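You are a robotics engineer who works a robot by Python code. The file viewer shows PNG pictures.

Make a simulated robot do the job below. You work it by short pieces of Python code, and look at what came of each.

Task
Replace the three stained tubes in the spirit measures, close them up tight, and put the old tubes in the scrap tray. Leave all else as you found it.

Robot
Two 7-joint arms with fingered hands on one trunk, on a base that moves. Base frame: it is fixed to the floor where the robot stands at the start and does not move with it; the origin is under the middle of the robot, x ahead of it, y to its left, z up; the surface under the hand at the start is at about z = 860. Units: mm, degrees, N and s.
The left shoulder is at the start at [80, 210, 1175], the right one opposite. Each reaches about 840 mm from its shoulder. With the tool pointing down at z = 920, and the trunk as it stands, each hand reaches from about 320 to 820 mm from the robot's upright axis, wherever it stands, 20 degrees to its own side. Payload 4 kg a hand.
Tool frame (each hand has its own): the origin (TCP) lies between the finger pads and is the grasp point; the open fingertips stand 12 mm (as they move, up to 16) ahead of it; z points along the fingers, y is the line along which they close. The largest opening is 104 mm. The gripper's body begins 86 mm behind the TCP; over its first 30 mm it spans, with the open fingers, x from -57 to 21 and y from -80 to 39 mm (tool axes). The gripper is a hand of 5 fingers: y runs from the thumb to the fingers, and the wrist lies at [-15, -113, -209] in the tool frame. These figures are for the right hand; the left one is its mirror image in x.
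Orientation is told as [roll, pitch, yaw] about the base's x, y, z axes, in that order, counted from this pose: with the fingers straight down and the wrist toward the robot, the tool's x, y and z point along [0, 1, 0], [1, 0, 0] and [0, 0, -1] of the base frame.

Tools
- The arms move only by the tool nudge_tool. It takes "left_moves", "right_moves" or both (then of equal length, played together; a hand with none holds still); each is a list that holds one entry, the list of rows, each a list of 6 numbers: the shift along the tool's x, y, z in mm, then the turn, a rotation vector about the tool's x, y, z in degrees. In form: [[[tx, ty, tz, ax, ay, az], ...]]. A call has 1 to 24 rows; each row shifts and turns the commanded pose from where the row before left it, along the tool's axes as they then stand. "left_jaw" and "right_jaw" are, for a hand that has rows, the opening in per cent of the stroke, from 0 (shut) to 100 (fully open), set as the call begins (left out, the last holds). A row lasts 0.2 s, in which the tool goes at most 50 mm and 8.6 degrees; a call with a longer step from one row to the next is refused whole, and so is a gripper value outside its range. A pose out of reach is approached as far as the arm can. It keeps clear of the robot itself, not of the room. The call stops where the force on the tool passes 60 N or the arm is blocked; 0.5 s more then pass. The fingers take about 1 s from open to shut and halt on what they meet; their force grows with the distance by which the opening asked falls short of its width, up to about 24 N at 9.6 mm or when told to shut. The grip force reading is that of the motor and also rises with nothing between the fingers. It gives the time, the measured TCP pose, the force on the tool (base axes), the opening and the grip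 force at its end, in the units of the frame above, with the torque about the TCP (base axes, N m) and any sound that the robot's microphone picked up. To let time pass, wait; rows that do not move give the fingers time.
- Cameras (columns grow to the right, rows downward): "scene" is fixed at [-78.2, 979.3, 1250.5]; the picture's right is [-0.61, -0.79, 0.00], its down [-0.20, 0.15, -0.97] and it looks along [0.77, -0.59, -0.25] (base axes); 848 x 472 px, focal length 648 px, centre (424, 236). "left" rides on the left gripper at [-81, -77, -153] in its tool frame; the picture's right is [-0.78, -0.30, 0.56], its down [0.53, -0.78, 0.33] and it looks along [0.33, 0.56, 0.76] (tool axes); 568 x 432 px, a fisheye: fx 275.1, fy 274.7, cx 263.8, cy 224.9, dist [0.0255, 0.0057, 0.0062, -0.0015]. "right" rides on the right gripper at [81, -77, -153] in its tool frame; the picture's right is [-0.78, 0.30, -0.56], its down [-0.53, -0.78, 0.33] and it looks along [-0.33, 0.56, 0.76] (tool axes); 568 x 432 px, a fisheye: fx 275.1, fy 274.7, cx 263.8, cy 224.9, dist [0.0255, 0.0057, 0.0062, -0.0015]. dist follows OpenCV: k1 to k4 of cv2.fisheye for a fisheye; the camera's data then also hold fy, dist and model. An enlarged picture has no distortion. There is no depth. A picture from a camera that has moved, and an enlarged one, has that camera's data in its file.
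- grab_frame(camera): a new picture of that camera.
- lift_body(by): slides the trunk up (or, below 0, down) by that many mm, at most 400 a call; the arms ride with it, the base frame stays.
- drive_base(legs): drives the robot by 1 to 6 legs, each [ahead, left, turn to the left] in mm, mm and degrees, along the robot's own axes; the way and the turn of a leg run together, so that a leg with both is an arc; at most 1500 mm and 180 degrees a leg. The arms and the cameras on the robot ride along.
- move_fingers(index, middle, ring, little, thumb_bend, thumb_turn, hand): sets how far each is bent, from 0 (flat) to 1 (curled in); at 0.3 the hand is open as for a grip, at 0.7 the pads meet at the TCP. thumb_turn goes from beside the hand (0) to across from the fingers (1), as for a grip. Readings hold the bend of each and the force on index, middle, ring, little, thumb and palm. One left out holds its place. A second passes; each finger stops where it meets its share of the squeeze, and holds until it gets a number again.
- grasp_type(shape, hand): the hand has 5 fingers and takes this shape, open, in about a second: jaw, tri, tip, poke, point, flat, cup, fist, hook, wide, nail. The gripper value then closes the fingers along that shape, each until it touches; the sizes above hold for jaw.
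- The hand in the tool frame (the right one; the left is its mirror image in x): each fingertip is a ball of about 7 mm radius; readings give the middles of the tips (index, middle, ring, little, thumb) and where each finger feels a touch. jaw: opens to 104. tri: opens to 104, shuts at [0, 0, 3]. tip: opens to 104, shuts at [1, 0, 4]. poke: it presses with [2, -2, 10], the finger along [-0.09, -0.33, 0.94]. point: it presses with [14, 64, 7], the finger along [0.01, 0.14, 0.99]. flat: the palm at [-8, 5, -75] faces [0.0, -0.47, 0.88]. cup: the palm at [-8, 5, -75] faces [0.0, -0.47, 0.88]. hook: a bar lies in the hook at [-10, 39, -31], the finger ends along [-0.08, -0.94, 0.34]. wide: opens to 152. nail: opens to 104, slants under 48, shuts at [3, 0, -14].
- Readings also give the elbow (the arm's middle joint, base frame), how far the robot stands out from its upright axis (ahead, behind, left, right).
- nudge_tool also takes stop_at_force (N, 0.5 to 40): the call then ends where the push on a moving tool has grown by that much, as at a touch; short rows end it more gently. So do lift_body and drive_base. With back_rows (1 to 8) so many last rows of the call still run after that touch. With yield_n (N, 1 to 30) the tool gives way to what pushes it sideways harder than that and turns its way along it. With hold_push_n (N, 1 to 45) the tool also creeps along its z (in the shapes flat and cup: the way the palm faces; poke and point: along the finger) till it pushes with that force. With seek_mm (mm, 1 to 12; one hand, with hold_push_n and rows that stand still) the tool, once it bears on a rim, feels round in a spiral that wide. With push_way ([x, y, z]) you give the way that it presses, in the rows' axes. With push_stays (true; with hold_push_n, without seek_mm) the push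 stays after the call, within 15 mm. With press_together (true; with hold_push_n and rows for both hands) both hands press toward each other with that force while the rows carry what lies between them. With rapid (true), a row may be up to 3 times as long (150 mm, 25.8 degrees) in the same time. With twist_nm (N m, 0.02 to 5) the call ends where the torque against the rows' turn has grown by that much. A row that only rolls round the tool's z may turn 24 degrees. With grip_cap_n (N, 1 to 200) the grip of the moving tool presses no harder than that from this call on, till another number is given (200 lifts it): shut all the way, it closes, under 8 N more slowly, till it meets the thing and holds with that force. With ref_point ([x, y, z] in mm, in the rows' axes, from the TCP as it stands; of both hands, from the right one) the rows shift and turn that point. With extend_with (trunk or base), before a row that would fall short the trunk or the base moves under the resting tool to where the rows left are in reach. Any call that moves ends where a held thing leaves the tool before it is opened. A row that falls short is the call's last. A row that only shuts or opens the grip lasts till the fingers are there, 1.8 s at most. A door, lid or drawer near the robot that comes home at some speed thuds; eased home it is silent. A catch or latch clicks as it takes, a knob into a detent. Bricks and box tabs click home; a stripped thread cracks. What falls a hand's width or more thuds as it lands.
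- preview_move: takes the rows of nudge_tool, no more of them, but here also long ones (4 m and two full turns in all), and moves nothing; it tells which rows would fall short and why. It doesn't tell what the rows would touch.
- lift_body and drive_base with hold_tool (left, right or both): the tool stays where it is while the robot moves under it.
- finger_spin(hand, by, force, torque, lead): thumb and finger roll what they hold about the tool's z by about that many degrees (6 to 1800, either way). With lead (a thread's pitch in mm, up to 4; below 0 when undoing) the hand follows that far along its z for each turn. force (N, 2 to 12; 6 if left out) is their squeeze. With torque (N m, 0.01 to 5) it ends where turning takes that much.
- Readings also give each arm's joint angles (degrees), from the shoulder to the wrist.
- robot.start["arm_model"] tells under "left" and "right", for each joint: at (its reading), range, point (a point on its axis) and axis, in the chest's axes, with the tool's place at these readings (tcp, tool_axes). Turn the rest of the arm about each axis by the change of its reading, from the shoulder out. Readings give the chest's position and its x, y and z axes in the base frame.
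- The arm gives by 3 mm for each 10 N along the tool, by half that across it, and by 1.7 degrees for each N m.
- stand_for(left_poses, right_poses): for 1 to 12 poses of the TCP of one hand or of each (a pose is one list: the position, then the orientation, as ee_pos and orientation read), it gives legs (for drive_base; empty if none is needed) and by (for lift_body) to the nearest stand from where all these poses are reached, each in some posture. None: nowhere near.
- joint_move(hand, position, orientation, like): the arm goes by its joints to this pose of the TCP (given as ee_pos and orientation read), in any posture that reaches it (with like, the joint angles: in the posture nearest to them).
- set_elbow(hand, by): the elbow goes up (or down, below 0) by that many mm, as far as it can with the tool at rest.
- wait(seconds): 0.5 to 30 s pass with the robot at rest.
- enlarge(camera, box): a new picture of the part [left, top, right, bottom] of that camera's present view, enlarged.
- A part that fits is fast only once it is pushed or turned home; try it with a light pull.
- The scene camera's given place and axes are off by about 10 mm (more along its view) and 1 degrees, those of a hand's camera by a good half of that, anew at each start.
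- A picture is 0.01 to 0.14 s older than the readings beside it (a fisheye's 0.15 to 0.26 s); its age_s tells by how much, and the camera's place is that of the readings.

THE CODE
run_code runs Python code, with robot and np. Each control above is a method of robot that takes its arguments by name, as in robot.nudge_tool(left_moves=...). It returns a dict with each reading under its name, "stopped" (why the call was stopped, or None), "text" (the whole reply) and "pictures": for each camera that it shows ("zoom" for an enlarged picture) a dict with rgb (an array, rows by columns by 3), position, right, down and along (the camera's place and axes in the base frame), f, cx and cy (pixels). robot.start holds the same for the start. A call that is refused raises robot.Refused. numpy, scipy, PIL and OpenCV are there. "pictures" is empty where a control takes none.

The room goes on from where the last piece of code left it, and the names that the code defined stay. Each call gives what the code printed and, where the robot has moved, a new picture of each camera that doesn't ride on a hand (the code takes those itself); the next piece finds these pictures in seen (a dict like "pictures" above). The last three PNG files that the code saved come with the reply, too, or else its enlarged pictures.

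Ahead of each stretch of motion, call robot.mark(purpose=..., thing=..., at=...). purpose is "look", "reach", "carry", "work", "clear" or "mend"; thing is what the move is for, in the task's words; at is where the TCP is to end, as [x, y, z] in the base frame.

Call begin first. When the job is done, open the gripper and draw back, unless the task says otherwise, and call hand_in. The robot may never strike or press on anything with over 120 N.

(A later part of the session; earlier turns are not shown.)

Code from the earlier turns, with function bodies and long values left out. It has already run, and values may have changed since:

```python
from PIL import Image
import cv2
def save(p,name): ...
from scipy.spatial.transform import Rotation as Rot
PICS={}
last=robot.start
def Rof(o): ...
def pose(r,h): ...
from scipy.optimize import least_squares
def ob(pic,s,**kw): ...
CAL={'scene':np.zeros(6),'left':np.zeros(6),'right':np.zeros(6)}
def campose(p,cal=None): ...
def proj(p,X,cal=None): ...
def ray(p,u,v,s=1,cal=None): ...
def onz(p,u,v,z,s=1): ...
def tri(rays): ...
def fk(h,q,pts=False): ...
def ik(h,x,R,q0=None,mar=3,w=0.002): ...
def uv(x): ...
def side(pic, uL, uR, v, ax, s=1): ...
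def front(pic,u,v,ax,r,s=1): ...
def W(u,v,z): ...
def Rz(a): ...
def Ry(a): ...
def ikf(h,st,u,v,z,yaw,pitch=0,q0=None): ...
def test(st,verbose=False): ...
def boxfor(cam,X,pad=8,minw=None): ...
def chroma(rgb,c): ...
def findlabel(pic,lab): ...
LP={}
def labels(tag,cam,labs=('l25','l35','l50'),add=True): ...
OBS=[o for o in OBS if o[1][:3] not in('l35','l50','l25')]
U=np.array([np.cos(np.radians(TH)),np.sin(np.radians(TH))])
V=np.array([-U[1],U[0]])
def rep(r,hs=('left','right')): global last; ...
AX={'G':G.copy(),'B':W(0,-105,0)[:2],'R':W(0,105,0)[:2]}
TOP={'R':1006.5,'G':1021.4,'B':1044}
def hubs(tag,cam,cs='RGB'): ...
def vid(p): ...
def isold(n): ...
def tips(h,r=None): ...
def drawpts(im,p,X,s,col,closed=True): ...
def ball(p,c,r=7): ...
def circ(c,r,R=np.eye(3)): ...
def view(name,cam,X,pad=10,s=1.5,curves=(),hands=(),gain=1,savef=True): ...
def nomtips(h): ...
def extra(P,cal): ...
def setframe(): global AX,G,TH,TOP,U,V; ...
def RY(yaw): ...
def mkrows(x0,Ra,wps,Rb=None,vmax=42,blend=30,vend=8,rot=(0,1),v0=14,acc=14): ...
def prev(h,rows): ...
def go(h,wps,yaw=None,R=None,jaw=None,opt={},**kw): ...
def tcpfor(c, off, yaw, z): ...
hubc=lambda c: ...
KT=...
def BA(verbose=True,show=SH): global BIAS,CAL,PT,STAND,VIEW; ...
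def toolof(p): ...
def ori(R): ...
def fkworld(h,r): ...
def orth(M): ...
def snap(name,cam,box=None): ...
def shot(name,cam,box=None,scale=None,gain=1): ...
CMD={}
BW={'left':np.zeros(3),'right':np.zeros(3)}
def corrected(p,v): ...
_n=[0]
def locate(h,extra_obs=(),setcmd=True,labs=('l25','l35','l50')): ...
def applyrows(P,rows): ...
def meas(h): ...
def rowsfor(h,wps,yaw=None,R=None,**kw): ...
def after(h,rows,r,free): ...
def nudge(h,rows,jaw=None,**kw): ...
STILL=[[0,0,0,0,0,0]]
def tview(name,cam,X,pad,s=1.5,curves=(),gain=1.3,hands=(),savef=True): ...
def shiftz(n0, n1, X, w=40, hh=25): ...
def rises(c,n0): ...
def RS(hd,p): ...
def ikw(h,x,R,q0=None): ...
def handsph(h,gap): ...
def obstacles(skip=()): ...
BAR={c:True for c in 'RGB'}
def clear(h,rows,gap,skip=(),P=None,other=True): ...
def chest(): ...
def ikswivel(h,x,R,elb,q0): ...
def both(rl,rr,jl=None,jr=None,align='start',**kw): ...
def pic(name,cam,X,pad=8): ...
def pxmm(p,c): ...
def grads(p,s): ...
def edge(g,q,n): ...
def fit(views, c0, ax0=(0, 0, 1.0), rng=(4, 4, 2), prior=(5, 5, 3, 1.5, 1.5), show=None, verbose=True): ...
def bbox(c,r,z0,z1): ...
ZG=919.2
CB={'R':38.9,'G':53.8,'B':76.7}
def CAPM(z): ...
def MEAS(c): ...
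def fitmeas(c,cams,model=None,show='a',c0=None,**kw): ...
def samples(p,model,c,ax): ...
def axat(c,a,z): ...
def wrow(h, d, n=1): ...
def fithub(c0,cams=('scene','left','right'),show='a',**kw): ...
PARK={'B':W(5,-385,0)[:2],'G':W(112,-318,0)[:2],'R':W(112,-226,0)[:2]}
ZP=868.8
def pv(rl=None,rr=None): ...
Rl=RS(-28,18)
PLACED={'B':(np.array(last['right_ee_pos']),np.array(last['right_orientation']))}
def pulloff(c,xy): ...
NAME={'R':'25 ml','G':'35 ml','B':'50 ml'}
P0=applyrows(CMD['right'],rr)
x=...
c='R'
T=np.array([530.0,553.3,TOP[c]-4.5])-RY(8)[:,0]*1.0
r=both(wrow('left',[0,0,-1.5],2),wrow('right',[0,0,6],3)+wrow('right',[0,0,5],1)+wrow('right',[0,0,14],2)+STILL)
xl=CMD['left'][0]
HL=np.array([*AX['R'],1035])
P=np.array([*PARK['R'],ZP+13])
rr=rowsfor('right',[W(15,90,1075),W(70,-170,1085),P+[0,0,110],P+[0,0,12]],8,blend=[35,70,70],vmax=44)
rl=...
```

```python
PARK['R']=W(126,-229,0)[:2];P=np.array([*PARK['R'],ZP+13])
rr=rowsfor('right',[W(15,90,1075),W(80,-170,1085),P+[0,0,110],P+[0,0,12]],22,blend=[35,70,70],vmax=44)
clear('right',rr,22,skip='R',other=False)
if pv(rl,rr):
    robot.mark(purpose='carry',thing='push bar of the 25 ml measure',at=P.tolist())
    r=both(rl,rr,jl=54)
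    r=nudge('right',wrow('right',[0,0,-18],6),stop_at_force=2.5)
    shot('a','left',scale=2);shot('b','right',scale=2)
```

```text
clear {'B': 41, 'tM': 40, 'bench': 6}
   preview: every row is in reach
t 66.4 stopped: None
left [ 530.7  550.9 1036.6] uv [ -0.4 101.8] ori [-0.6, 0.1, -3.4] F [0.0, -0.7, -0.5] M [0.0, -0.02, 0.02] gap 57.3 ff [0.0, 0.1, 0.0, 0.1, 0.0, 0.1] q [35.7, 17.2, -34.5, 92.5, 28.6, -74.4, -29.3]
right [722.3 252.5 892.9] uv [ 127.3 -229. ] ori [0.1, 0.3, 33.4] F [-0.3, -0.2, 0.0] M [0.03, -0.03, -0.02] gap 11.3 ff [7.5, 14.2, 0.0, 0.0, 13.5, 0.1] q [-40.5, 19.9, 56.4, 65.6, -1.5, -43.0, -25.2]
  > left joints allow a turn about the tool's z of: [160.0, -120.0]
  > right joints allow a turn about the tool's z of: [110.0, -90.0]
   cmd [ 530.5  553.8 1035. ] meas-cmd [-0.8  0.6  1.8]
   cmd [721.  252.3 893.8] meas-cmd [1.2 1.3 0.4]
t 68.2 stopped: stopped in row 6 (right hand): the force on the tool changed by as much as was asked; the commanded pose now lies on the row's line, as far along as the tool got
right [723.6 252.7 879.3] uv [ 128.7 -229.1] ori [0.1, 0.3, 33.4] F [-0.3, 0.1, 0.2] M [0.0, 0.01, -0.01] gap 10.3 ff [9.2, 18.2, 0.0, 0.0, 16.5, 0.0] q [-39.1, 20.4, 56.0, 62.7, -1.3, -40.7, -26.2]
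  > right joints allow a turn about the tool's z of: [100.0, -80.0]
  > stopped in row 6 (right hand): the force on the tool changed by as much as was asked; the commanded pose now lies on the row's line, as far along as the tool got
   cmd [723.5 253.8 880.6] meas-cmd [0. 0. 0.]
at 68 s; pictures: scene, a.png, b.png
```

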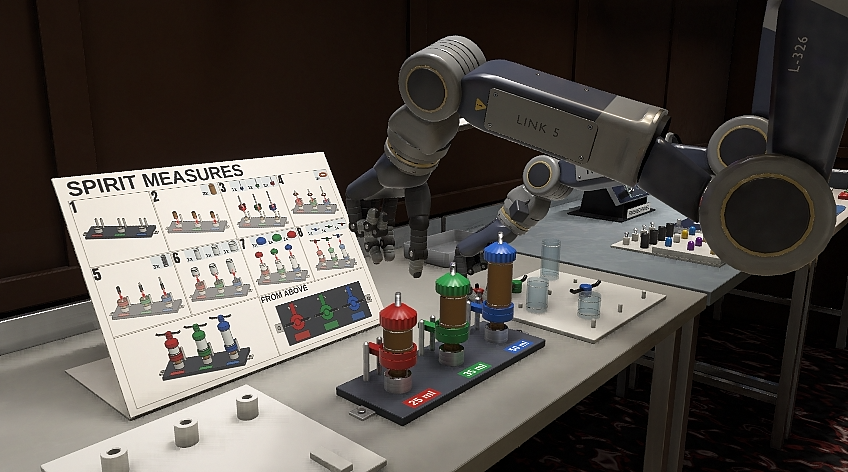

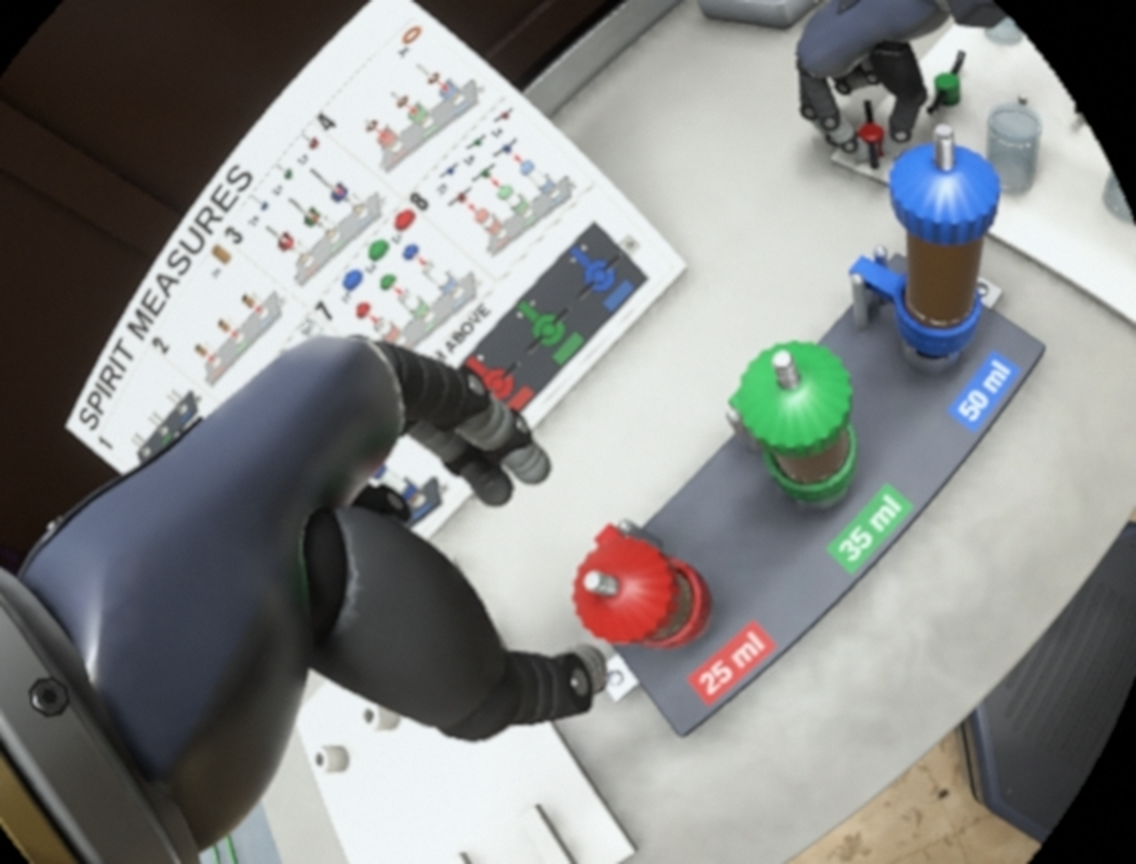

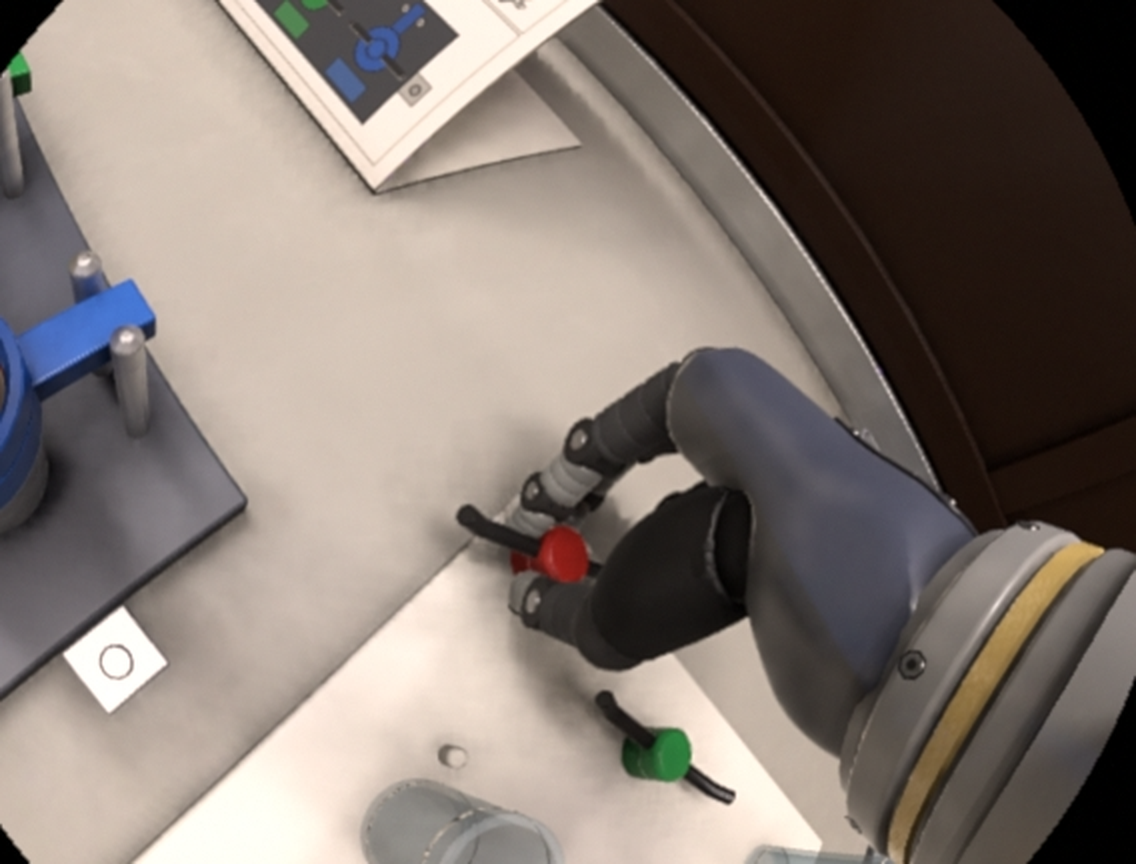

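```python
PLACED['R']=(np.array(last['right_ee_pos']),np.array(last['right_orientation']))
robot.mark(purpose='reach',thing='cap of the 25 ml measure',at=[*AX['R'],969])
r=rep(robot.grasp_type(shape='tip',hand='left'),('left',));print(r['left_fingertips'],r['left_bend'])
locate('left')
cR,aR=fitmeas('R',('scene','left'),show='c')
X=tips('left')[[0,4]]
tview('SL5','scene',X,14,hands=['left'],gain=1.6);tview('LL5','left',X,25,hands=['left'],gain=1.6);
```

```text
t 69.1 stopped: None
left [ 530.6  550.9 1036.6] uv [ -0.5 101.8] ori [-0.7, 0.1, -3.3] F [0.4, -0.3, 0.1] M [-0.02, 0.01, 0.0] gap 96.7 ff [0.1, 0.1, 0.0, 0.1, 0.1, 0.0] q [35.7, 17.2, -34.5, 92.5, 28.6, -74.4, -29.3]
[[-1.3, 53.7, 3.4], [9.8, -3.6, -42.8], [24.4, -7.3, -55.7], [36.6, -8.6, -61.6], [0.4, -60.3, 1.6]] [0.33, 0.91, 0.95, 0.96, 0.21, 1.0]
locate left ['l25', 'l35', 'l50'] rms 0.25 corr [-1.2, 3.33, -2.88, -0.35, -0.09, 0.43] sd [0.51, 0.41, 0.39] true [ 531.6  554.1 1033.5] uv [  1.2 104.7] ori [-1.   0.  -3.1] minus cmd [ 1.2  0.4 -1.5]
fit [532.3 551.6 918.1] uv [1.34, 102.17] lean(u,v) deg [-0.22, 0.06] inl [0.99, 0.58]
at 79 s; pictures: scene, c.png, SL5.png, LL5.png
```

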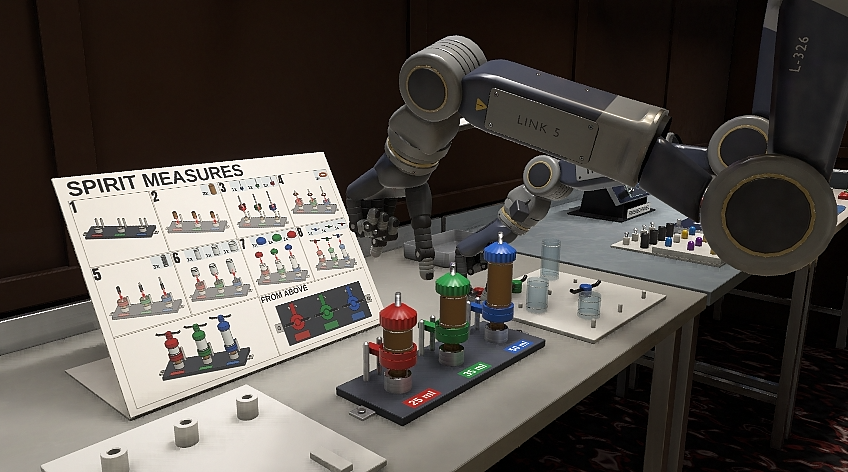

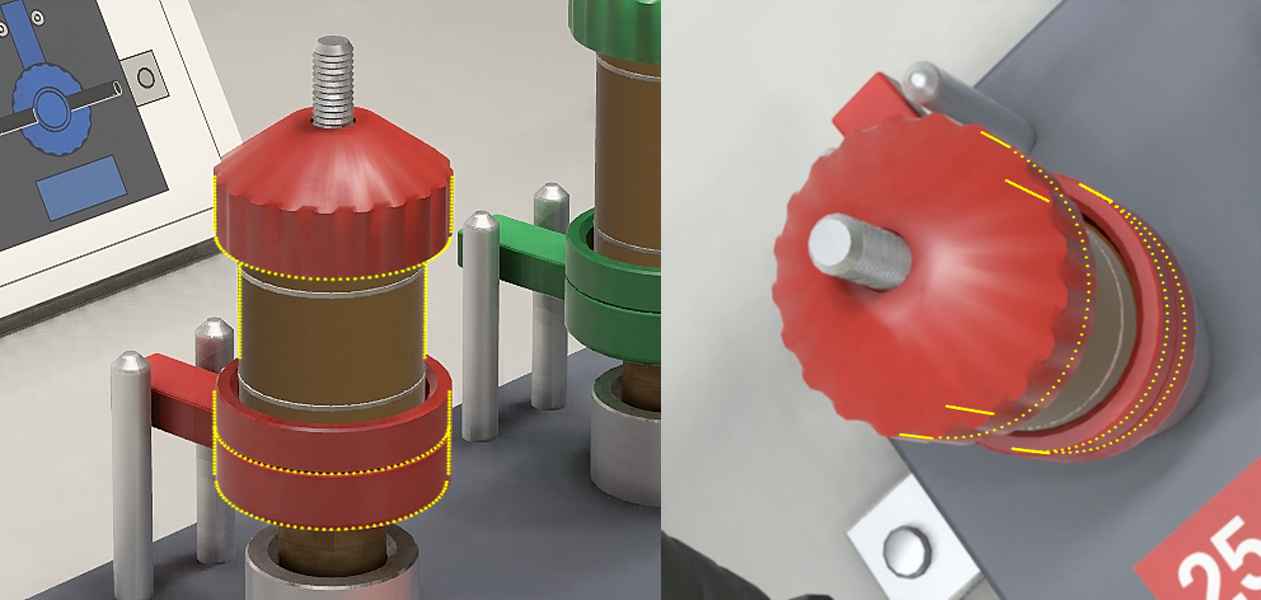

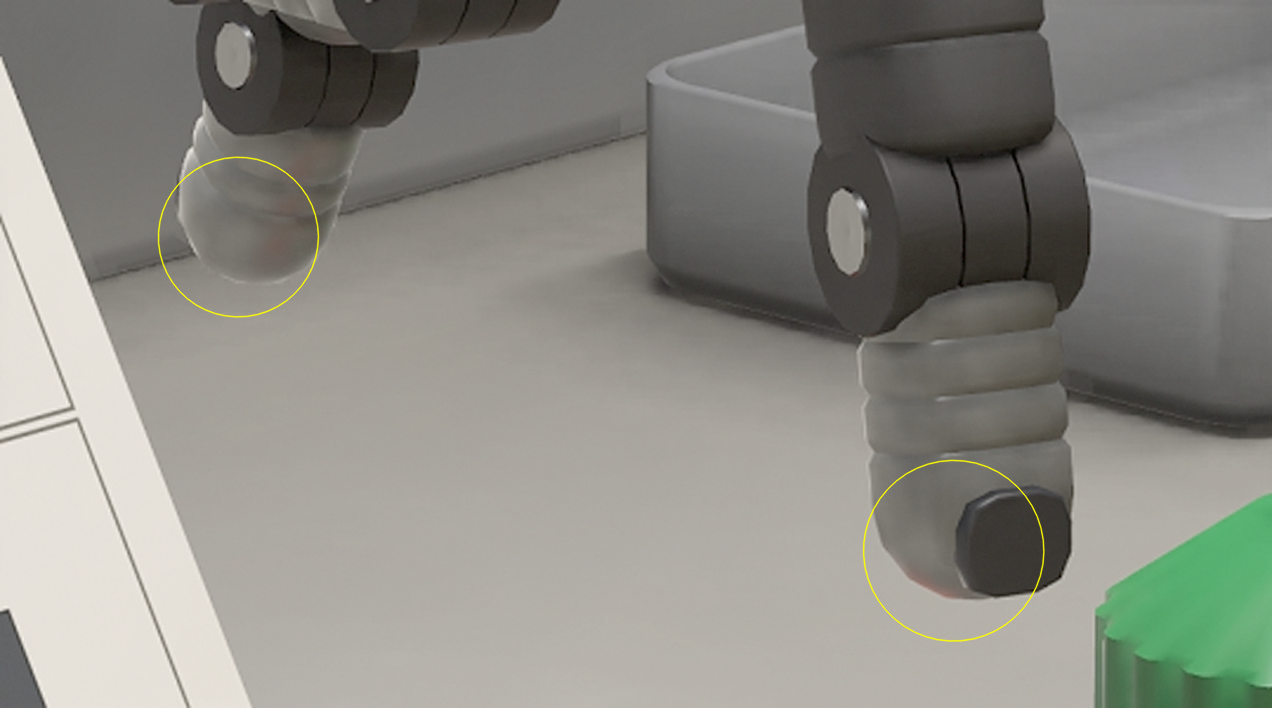

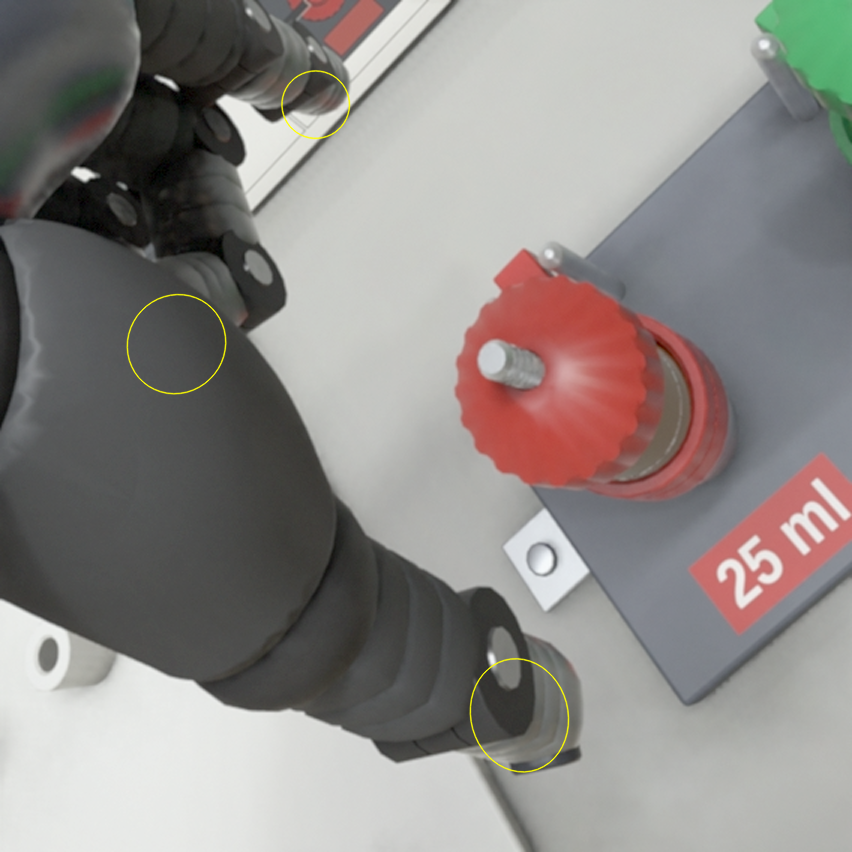

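```python
locate('left')
a=labels('L6','left')
X=tips('left')[[0,4]]
tview('SL6','scene',X,14,hands=['left'],gain=1.6);tview('LL6','left',X[0],20,hands=['left'],gain=1.6);tview('LL7','left',X[1],20,hands=['left'],gain=1.6);
```

```text
locate left ['l25', 'l35', 'l50'] rms 0.03 corr [-0.16, 2.89, -1.64, -0.12, -0.02, 0.14] sd [0.48, 0.32, 0.34] true [ 532.8  553.7 1034.7] uv [  2.2 104.1] ori [-0.8  0.1 -3.4] minus cmd [ 1.1 -0.4  1.1]
L6_l25 ok
L6_l35 ok
L6_l50 ok
at 92 s; pictures: SL6.png, LL6.png, LL7.png
```

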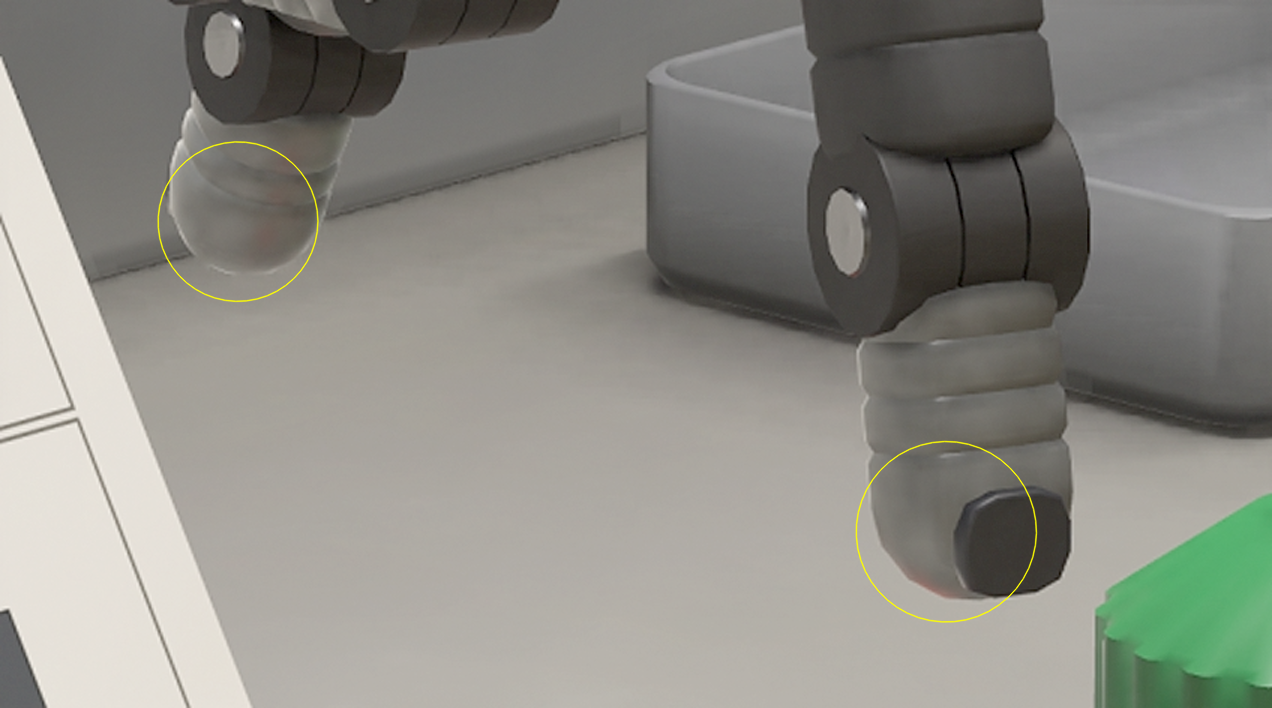

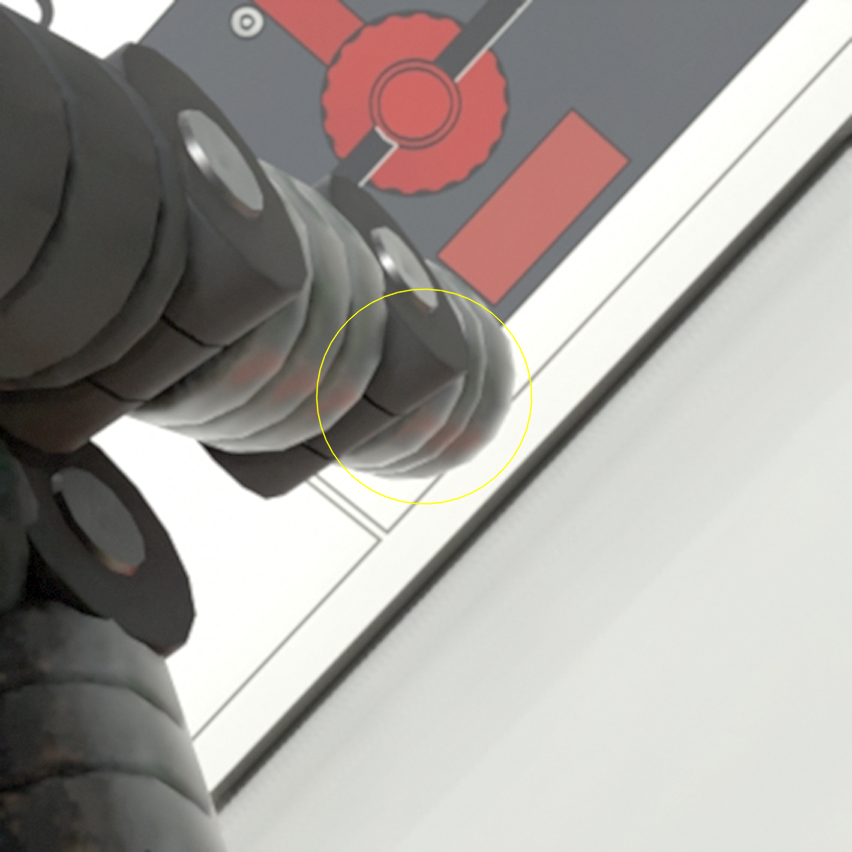

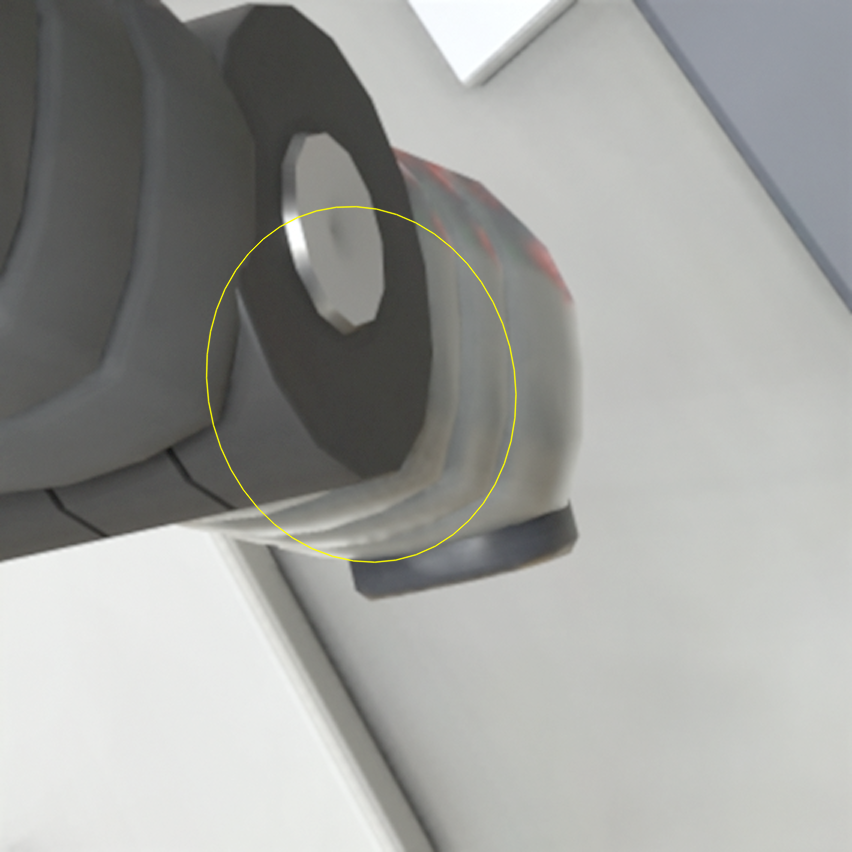

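```python
r=rep(robot.wait(seconds=0.5));print(r['left_fingertips'],r['right_fingertips'])
ft=np.array(r['left_fingertips'])
ti=np.array([-1.3,ft[0][1],ft[0][2]]);tt=np.array([0.2,-60.2,1.8])
OL=[o for o in OBS if o[0].startswith('L6')]
KL=[(k[0],k[2],k[3],k[4],k[5]) for k in KT if k[0] in('fl0','fl4')]+[('LL6',ti,408/1.5,372/1.5,.7),('LL7',tt,413/1.5,378/1.5,1.2)]
KS=[('SL6',ti,249/1.5,196/1.5,.5),('SL6',tt,970/1.5,503/1.5,.7)]
p6=PICS['L6_l25'];x6,R6=p6['tool']
def res(z):
    cal=dict(CAL);cal['left']=z[:6];v=z[6:];e=[]
    for n,k,u,w in OL:
        o,d=ray(corrected(PICS[n],v),u,w,cal=cal);e+=list(np.cross(LP[k]-o,d)/.15)
    for n,t,u,w,s in KL:
        x,R=PICS[n]['tool'];o,d=ray(n,u,w,cal=cal);e+=list(np.cross(x+R@t-o,d)/s)
    x,R=corrected(p6,v)['tool']
    for n,t,u,w,s in KS:
        o,d=ray(n,u,w,cal=cal);e+=list(np.cross(x+R@t-o,d)/s)
    return np.r_[e,(z[:3]-CAL['left'][:3])/3,(z[3:6]-CAL['left'][3:])/.2,v[:3]/2.5,v[3:]/.15]
s=least_squares(res,np.r_[CAL['left'],np.zeros(6)]);print(np.round(s.x,2).tolist(),np.round(CAL['left'],2).tolist());print(np.linalg.norm(s.fun[3*len(OL):-12].reshape(-1,3),axis=1))
CAL['left']=s.x[:6]
locate('left')
cR,aR=fitmeas('R',('scene','left'),show='c')
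```

```text
t 94.7 stopped: None
left [ 530.6  551.  1036.6] uv [ -0.4 101.9] ori [-0.7, 0.1, -3.3] F [0.2, -0.7, -0.5] M [-0.03, -0.01, -0.03] gap 95.5 ff [0.0, 0.1, 0.0, 0.0, 0.1, 0.1] q [35.7, 17.2, -34.5, 92.4, 28.6, -74.3, -29.3]
right [722.3 252.8 879.6] uv [ 127.4 -228.8] ori [0.2, 0.2, 33.4] F [-0.5, 1.3, 0.9] M [0.04, 0.01, -0.01] gap 7.7 ff [5.7, 18.8, 0.0, 0.0, 18.4, 0.0] q [-39.1, 20.2, 56.0, 62.8, -1.0, -40.7, -26.2]
[[-0.6, 55.8, 2.7], [8.7, -2.4, -46.4], [24.4, -7.3, -55.7], [36.6, -8.6, -61.6], [0.6, -59.3, 1.8]] [[9.6, 3.2, 4.4], [-7.9, 11.1, 2.8], [-25.2, -3.3, -64.6], [-37.2, -6.2, -69.7], [0.2, -14.7, 2.1]]
[-4.71, -0.89, 13.46, 0.13, 0.34, 0.02, -1.87, 1.9, 0.07, -0.03, 0.04, 0.06] [-4.28, -0.8, 10.99, 0.12, 0.35, 0.14]
[0.4 0.7 0.8 0.4 0.7 0.3 1.  1.1]
locate left ['l25', 'l35', 'l50'] rms 0.06 corr [-1.82, 2.15, -0.16, -0.12, 0.02, 0.01] sd [0.49, 0.33, 0.34] true [ 531.   552.9 1036.3] uv [  0.4 103.6] ori [-0.8  0.1 -3.5] minus cmd [-1.7 -0.8  1.6]
fit [532.1 551.4 917.9] uv [1.07, 102.01] lean(u,v) deg [0.61, -0.21] inl [0.99, 0.8]
at 100 s; pictures: scene, c.png
```

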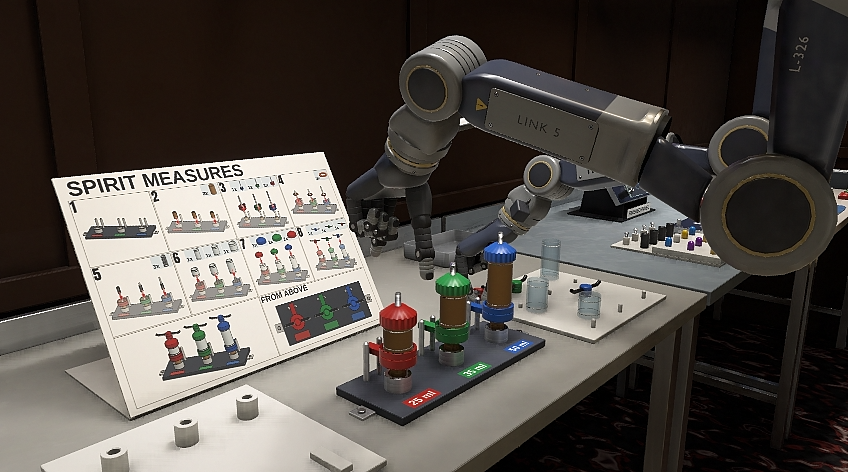

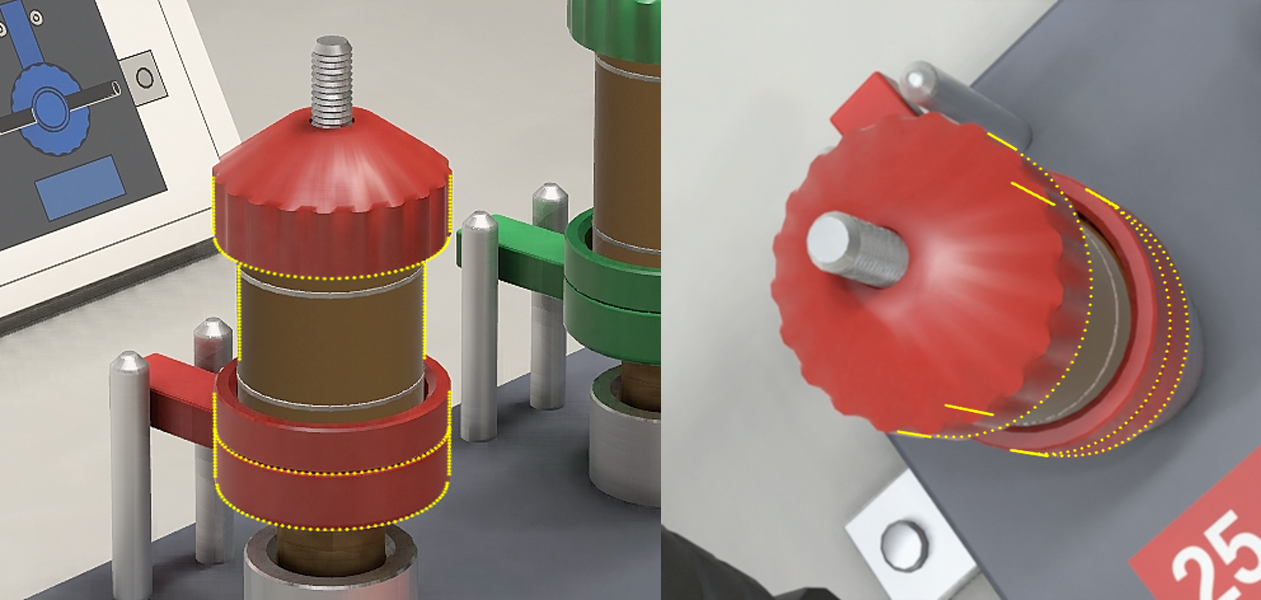

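```python
def STEMM(c):
    z=CB[c]+39.1
    return [('cyl',3.85,z-13,z-2.5),('circ',2.9,z,'all'),('circ',2.9,z,'all'),('circ',3.95,z-1.8,'back')]
def MEAS2(c):return MEAS(c)+STEMM(c)+[('circ',22.4,CB[c]+13.6,'back')]
def fitmeas(c,cams,model=None,show='a',c0=None,**kw):
    X=bbox(AX[c],25,905,ZG+CB[c]+44)
    kw.setdefault('rng',(4,4,0));kw.setdefault('prior',(5,5,.1,1,1))
    return fit([(pic('m'+k,k,X),model or MEAS2(c)) for k in cams],[*AX[c],ZG] if c0 is None else c0,show=show,**kw)
cR,aR=fitmeas('R',('scene','left'),show='c')
fitmeas('G',('scene','left'),show='a');fitmeas('B',('scene','left'),show='b');
```

```text
fit [532.2 551.3 917.9] uv [1.18, 101.85] lean(u,v) deg [0.54, -0.02] inl [0.95, 0.86]
fit [553.8 448.6 918. ] uv [1.76, -3.04] lean(u,v) deg [0.52, -0.36] inl [0.85, 0.91]
fit [573.4 345.5 918. ] uv [0.16, -108.03] lean(u,v) deg [0.57, -0.52] inl [0.84, 0.88]
at 109 s; pictures: c.png, a.png, b.png
```

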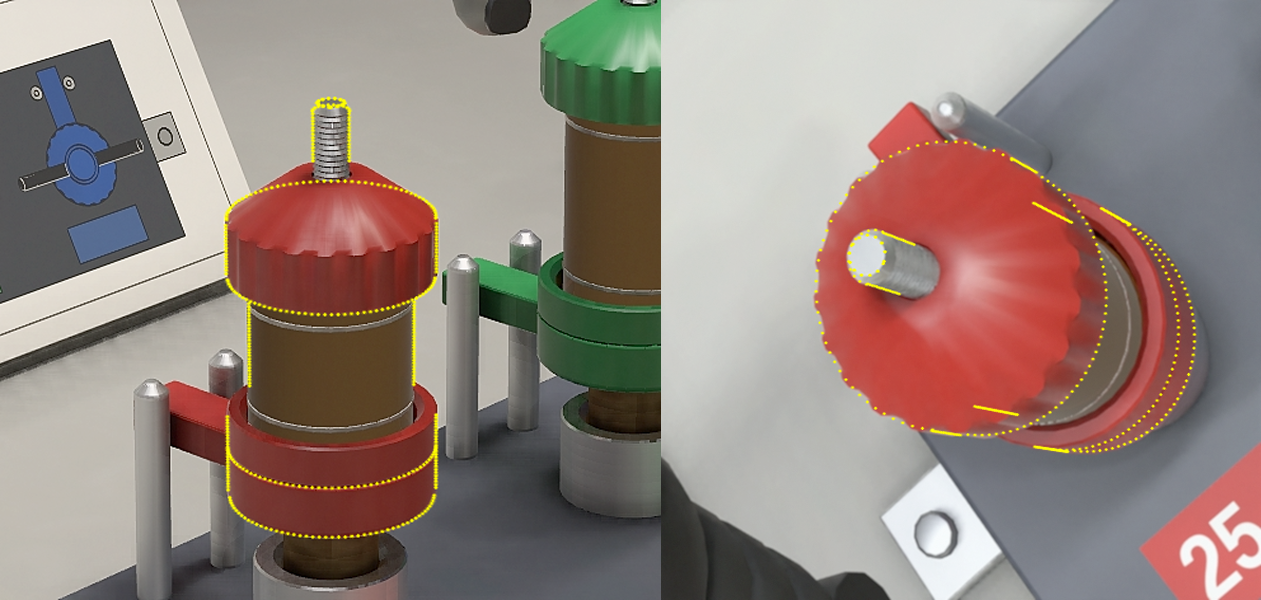

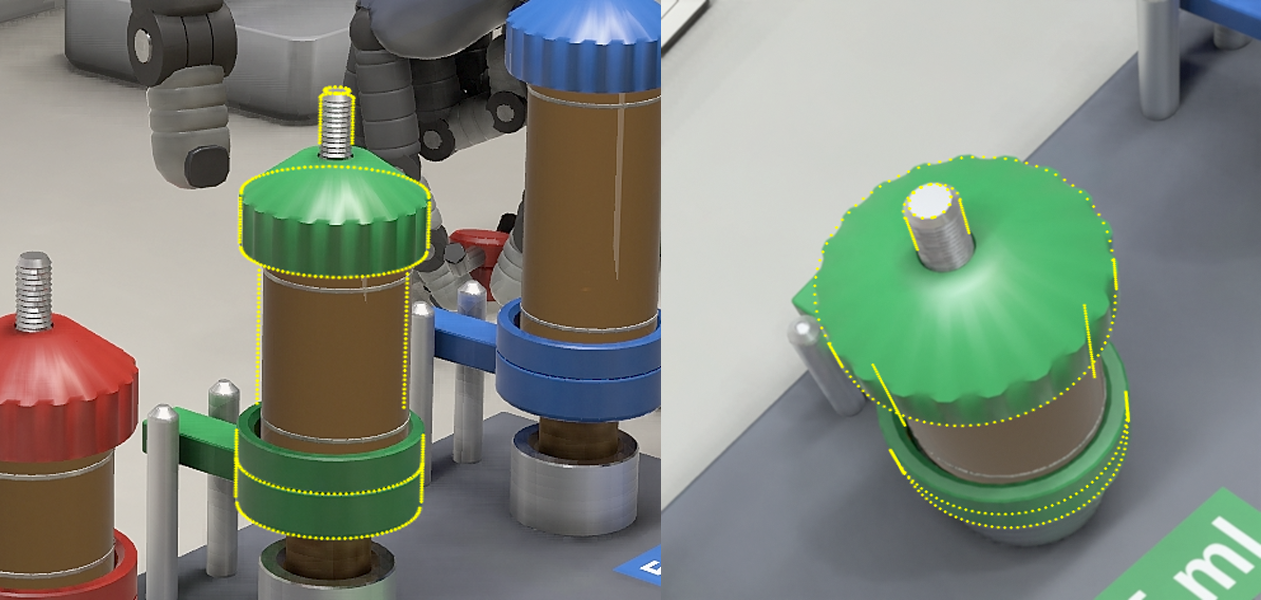

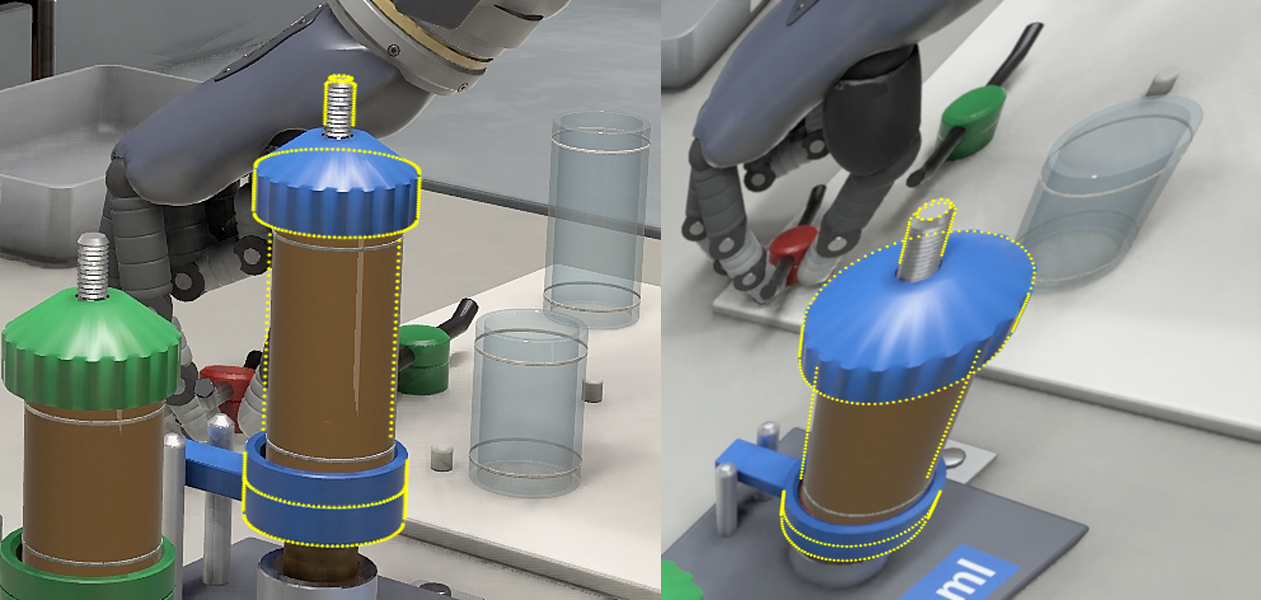

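```python
print({k:(uv(PT[k]),PT[k][2].round(1)) for k in('gpGR','gpBR','gpBL')})
SOCK=[('cyl',16.8,1,18),('circ',16.8,0,'front')]
def pins(c):return [circ([*(AX[c]+45*U+s*V),924],1.3) for s in(11,-11)]+[circ([*(AX[c]+45*U+s*V),874],3.8) for s in(11,-11)]
ims=[]
for c in 'RGB':
    X=np.vstack([bbox(AX[c],25,872,930),bbox(AX[c]+45*U,18,872,930)])
    ims.append(tview('t','left',X,4,s=1,curves=[circ([*AX[c],874],16.8),circ([*AX[c],894],16.8)]+pins(c),savef=False))
Image.fromarray(np.hstack(ims)).save('a.png')
X=np.vstack([bbox(AX[c],25,872,930) for c in 'RG'])
tview('b','scene',X,4,s=1.8,curves=sum([[circ([*AX[c],874],16.8),circ([*AX[c],894],16.8)]+pins(c) for c in 'RG'],[]));
```

```text
{'gpGR': (array([ 43. , -12.4]), np.float64(924.4)), 'gpBR': (array([  43.2, -116.3]), np.float64(924.3)), 'gpBL': (array([ 43.3, -94. ]), np.float64(924.1))}
at 116 s; pictures: a.png, b.png
```

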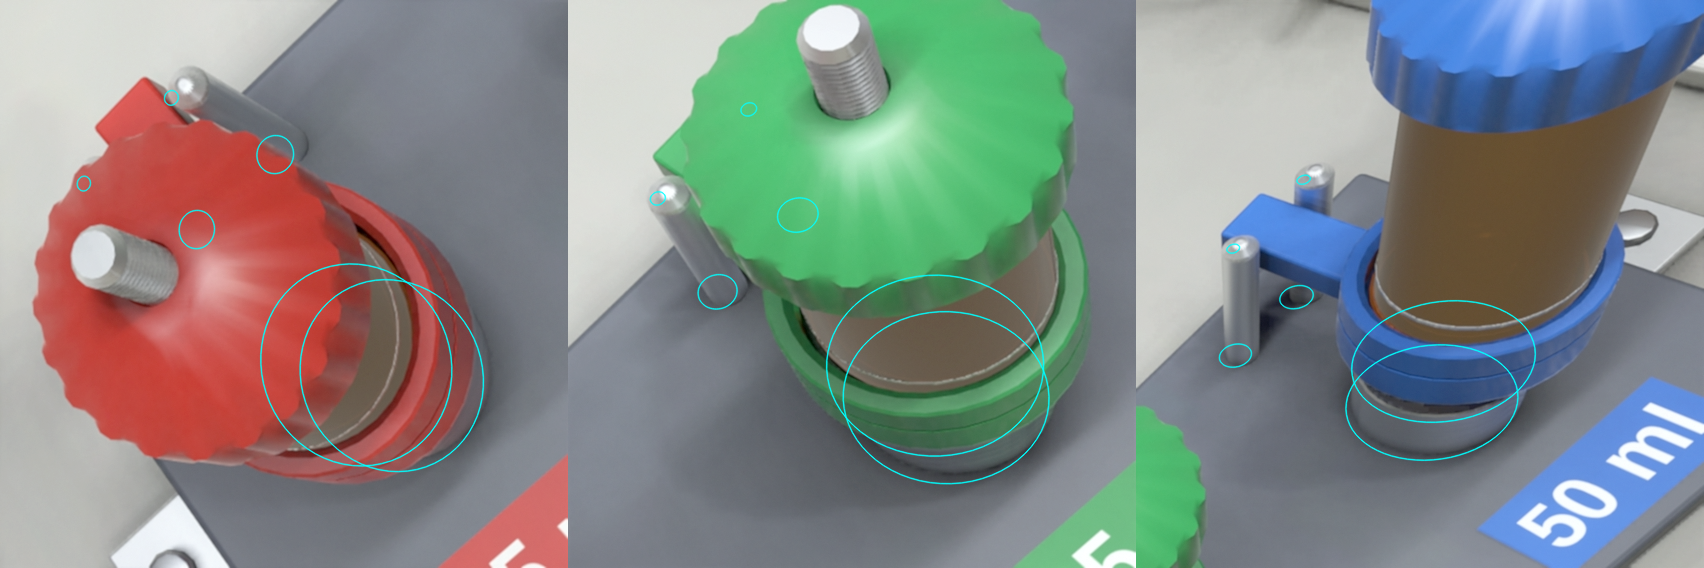

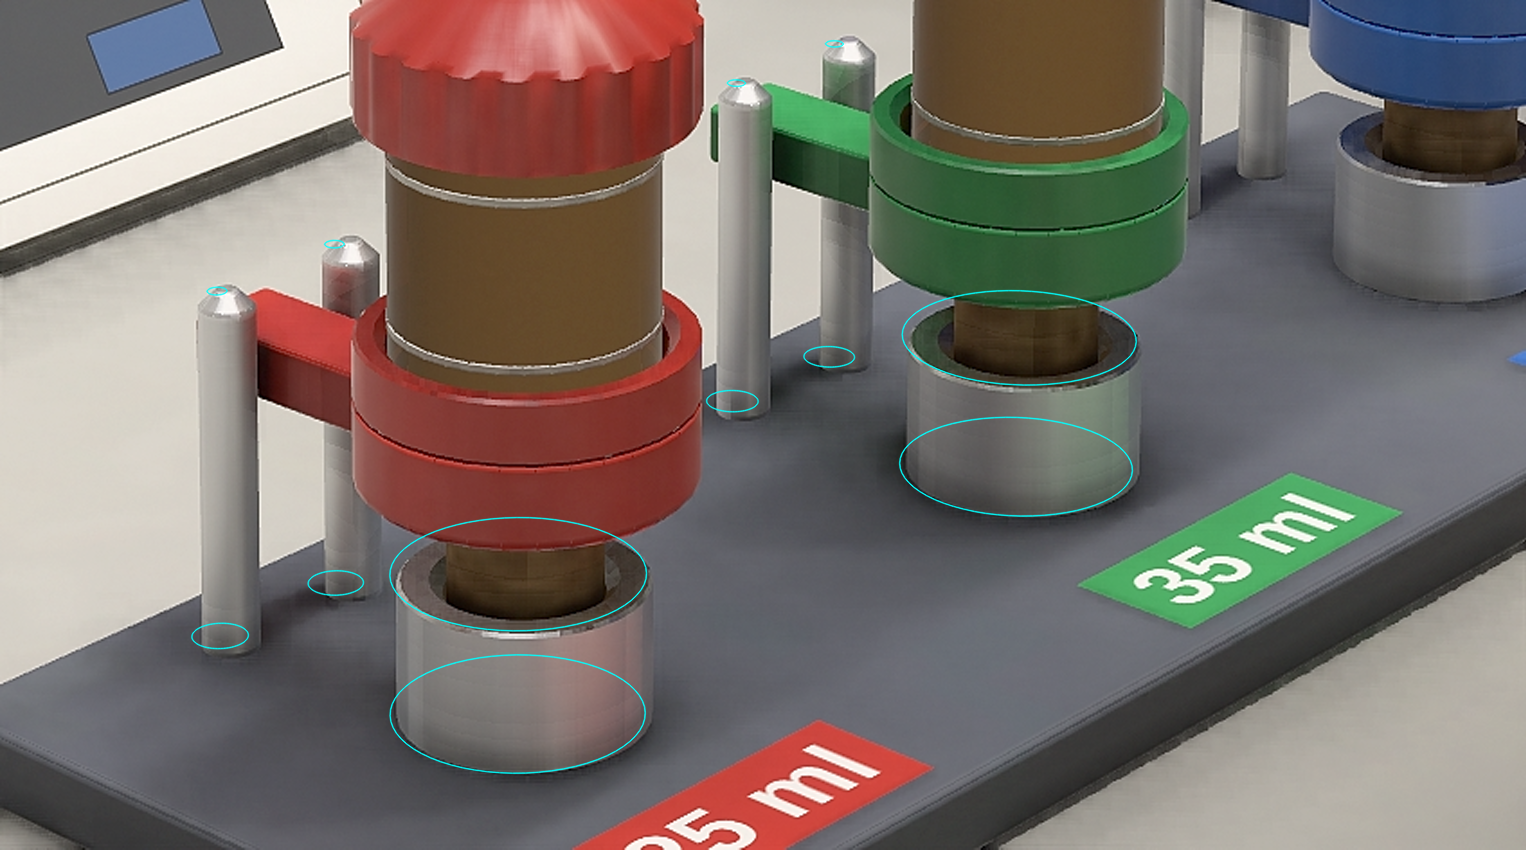

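```python
CAMP={}
def withpose(p):
    q=dict(p)
    if p['cam'] in CAMP:
        for k in('position','right','down','along','tool'):q[k]=CAMP[p['cam']][k]
    return q
def locate(h,extra_obs=(),setcmd=True,labs=('l25','l35','l50')):
    _n[0]+=1;tag=f'{h[0].upper()}v{_n[0]}';O=list(extra_obs);used=[]
    p=snap(tag,h);CAMP[h]=p
    for lab in labs:
        b=boxfor(h,np.array([LP[lab+k] for k in 'abcd']))
        if b is None:continue
        n=f'{tag}_{lab}';PICS[n]=withpose(snap(n,h,b))
        try:q=findlabel(n,lab)
        except Exception as e:q=None
        if q is not None:
            O+=[(n,LP[lab+k],x[0],x[1],.15) for k,x in zip('abcd',q)];used.append(lab)
    x,R=p['tool']
    if not O:
        v=np.r_[BW[h]+(pose(last,h)[0]-x)/2,0,0,0];CAMP[h]=corrected(p,v);print('no labels');return CAMP[h]['tool']
    rs=[ray(withpose(PICS[o[0]]),o[2],o[3]) for o in O];oo=np.array([r[0] for r in rs]);dd=np.array([r[1] for r in rs]);X=np.array([o[1] for o in O]);sg=np.array([o[4] for o in O])
    def res(v):
        rv=Rot.from_rotvec(np.radians(v[3:]))
        return np.r_[(np.cross(X-(x+rv.apply(oo-x)+v[:3]),rv.apply(dd))/sg[:,None]).ravel(),(v[:3]-BW[h])/2.5,v[3:]/.15]
    s=least_squares(res,np.zeros(6),loss='soft_l1',f_scale=2);v=s.x;sd=np.sqrt(np.diag(np.linalg.inv(s.jac.T@s.jac)))
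    CAMP[h]=corrected(p,v);xt,Rt=CAMP[h]['tool']
    print('locate',h,used,'rms',round(float(np.sqrt(np.mean(res(v)[:-6]**2))*.15),2),'corr',np.round(v,2).tolist(),'sd',np.round(sd[:3],2).tolist(),'true',xt,'uv',uv(xt),'ori',ori(Rt),'' if h not in CMD else f'minus cmd {xt-CMD[h][0]}')
    BW[h]=0.5*BW[h]+0.5*(xt-(x+pose(last,h)[0])/2)
    if setcmd:CMD[h]=(xt,Rt)
    return xt,Rt
def pic(name,cam,X,pad=8):
    X=np.atleast_2d(np.array(X,float));p=withpose(snap('_full_'+cam,cam));q=proj(p,X);H,Wd=p['rgb'].shape[:2]
    lo=np.maximum(q.min(0)-pad,0);hi=np.minimum(q.max(0)+pad,[Wd,H])
    if (hi-lo<6).any():return None
    PICS[name]=withpose(snap(name,cam,[*lo,*hi]));return PICS[name]
def tview(name,cam,X,pad,s=1.5,curves=(),gain=1.3,hands=(),savef=True):
    p=pic(name,cam,X,pad)
    if p is None:print('out of view',name);return None
    im=cv2.resize((255*(p['rgb']/255.)**(1/gain)).astype(np.uint8),None,fx=s,fy=s,interpolation=cv2.INTER_CUBIC)
    for h in hands:
        x,R=CAMP[h]['tool'] if h in CAMP else (p['tool'] if cam==h else CMD[h])
        for c in np.array(last[h+'_fingertips'])[[0,1,4]]:drawpts(im,p,ball(p,x+R@c),s,(255,255,0))
    for c in curves:drawpts(im,p,c,s,(0,255,255))
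    if savef:Image.fromarray(im).save(name+'.png')
    return im
def after(h,rows,r,free):
    if np.abs(np.array(rows)).max()>0 or not free:CAMP.pop(h,None)
    if r['stopped'] or not free:CMD[h]=meas(h)
    else:CMD[h]=applyrows(CMD[h],rows)
    print('   cmd',CMD[h][0],'meas-cmd',meas(h)[0]-CMD[h][0])
locate('left')
cR,aR=fitmeas('R',('scene','left'),show='c')
fitmeas('G',('scene','left'),show=None);fitmeas('B',('scene','left'),show=None);
```

```text
locate left ['l25', 'l35', 'l50'] rms 0.03 corr [-2.0, 1.96, 0.02, -0.06, -0.0, 0.07] sd [0.41, 0.3, 0.31] true [ 530.9  552.8 1036.4] uv [  0.3 103.5] ori [-0.7  0.1 -3.4] minus cmd [-0.1 -0.1  0.2]
fit [530.  552.9 919.1] uv [-0.68, 103.92] lean(u,v) deg [0.4, 0.0] inl [0.96, 0.84]
fit [551.7 450.5 919.1] uv [0.0, -0.81] lean(u,v) deg [0.39, -0.12] inl [0.84, 0.9]
fit [571.4 347.4 919.1] uv [-1.38, -105.71] lean(u,v) deg [0.42, -0.09] inl [0.84, 0.89]
at 127 s; pictures: c.png
```

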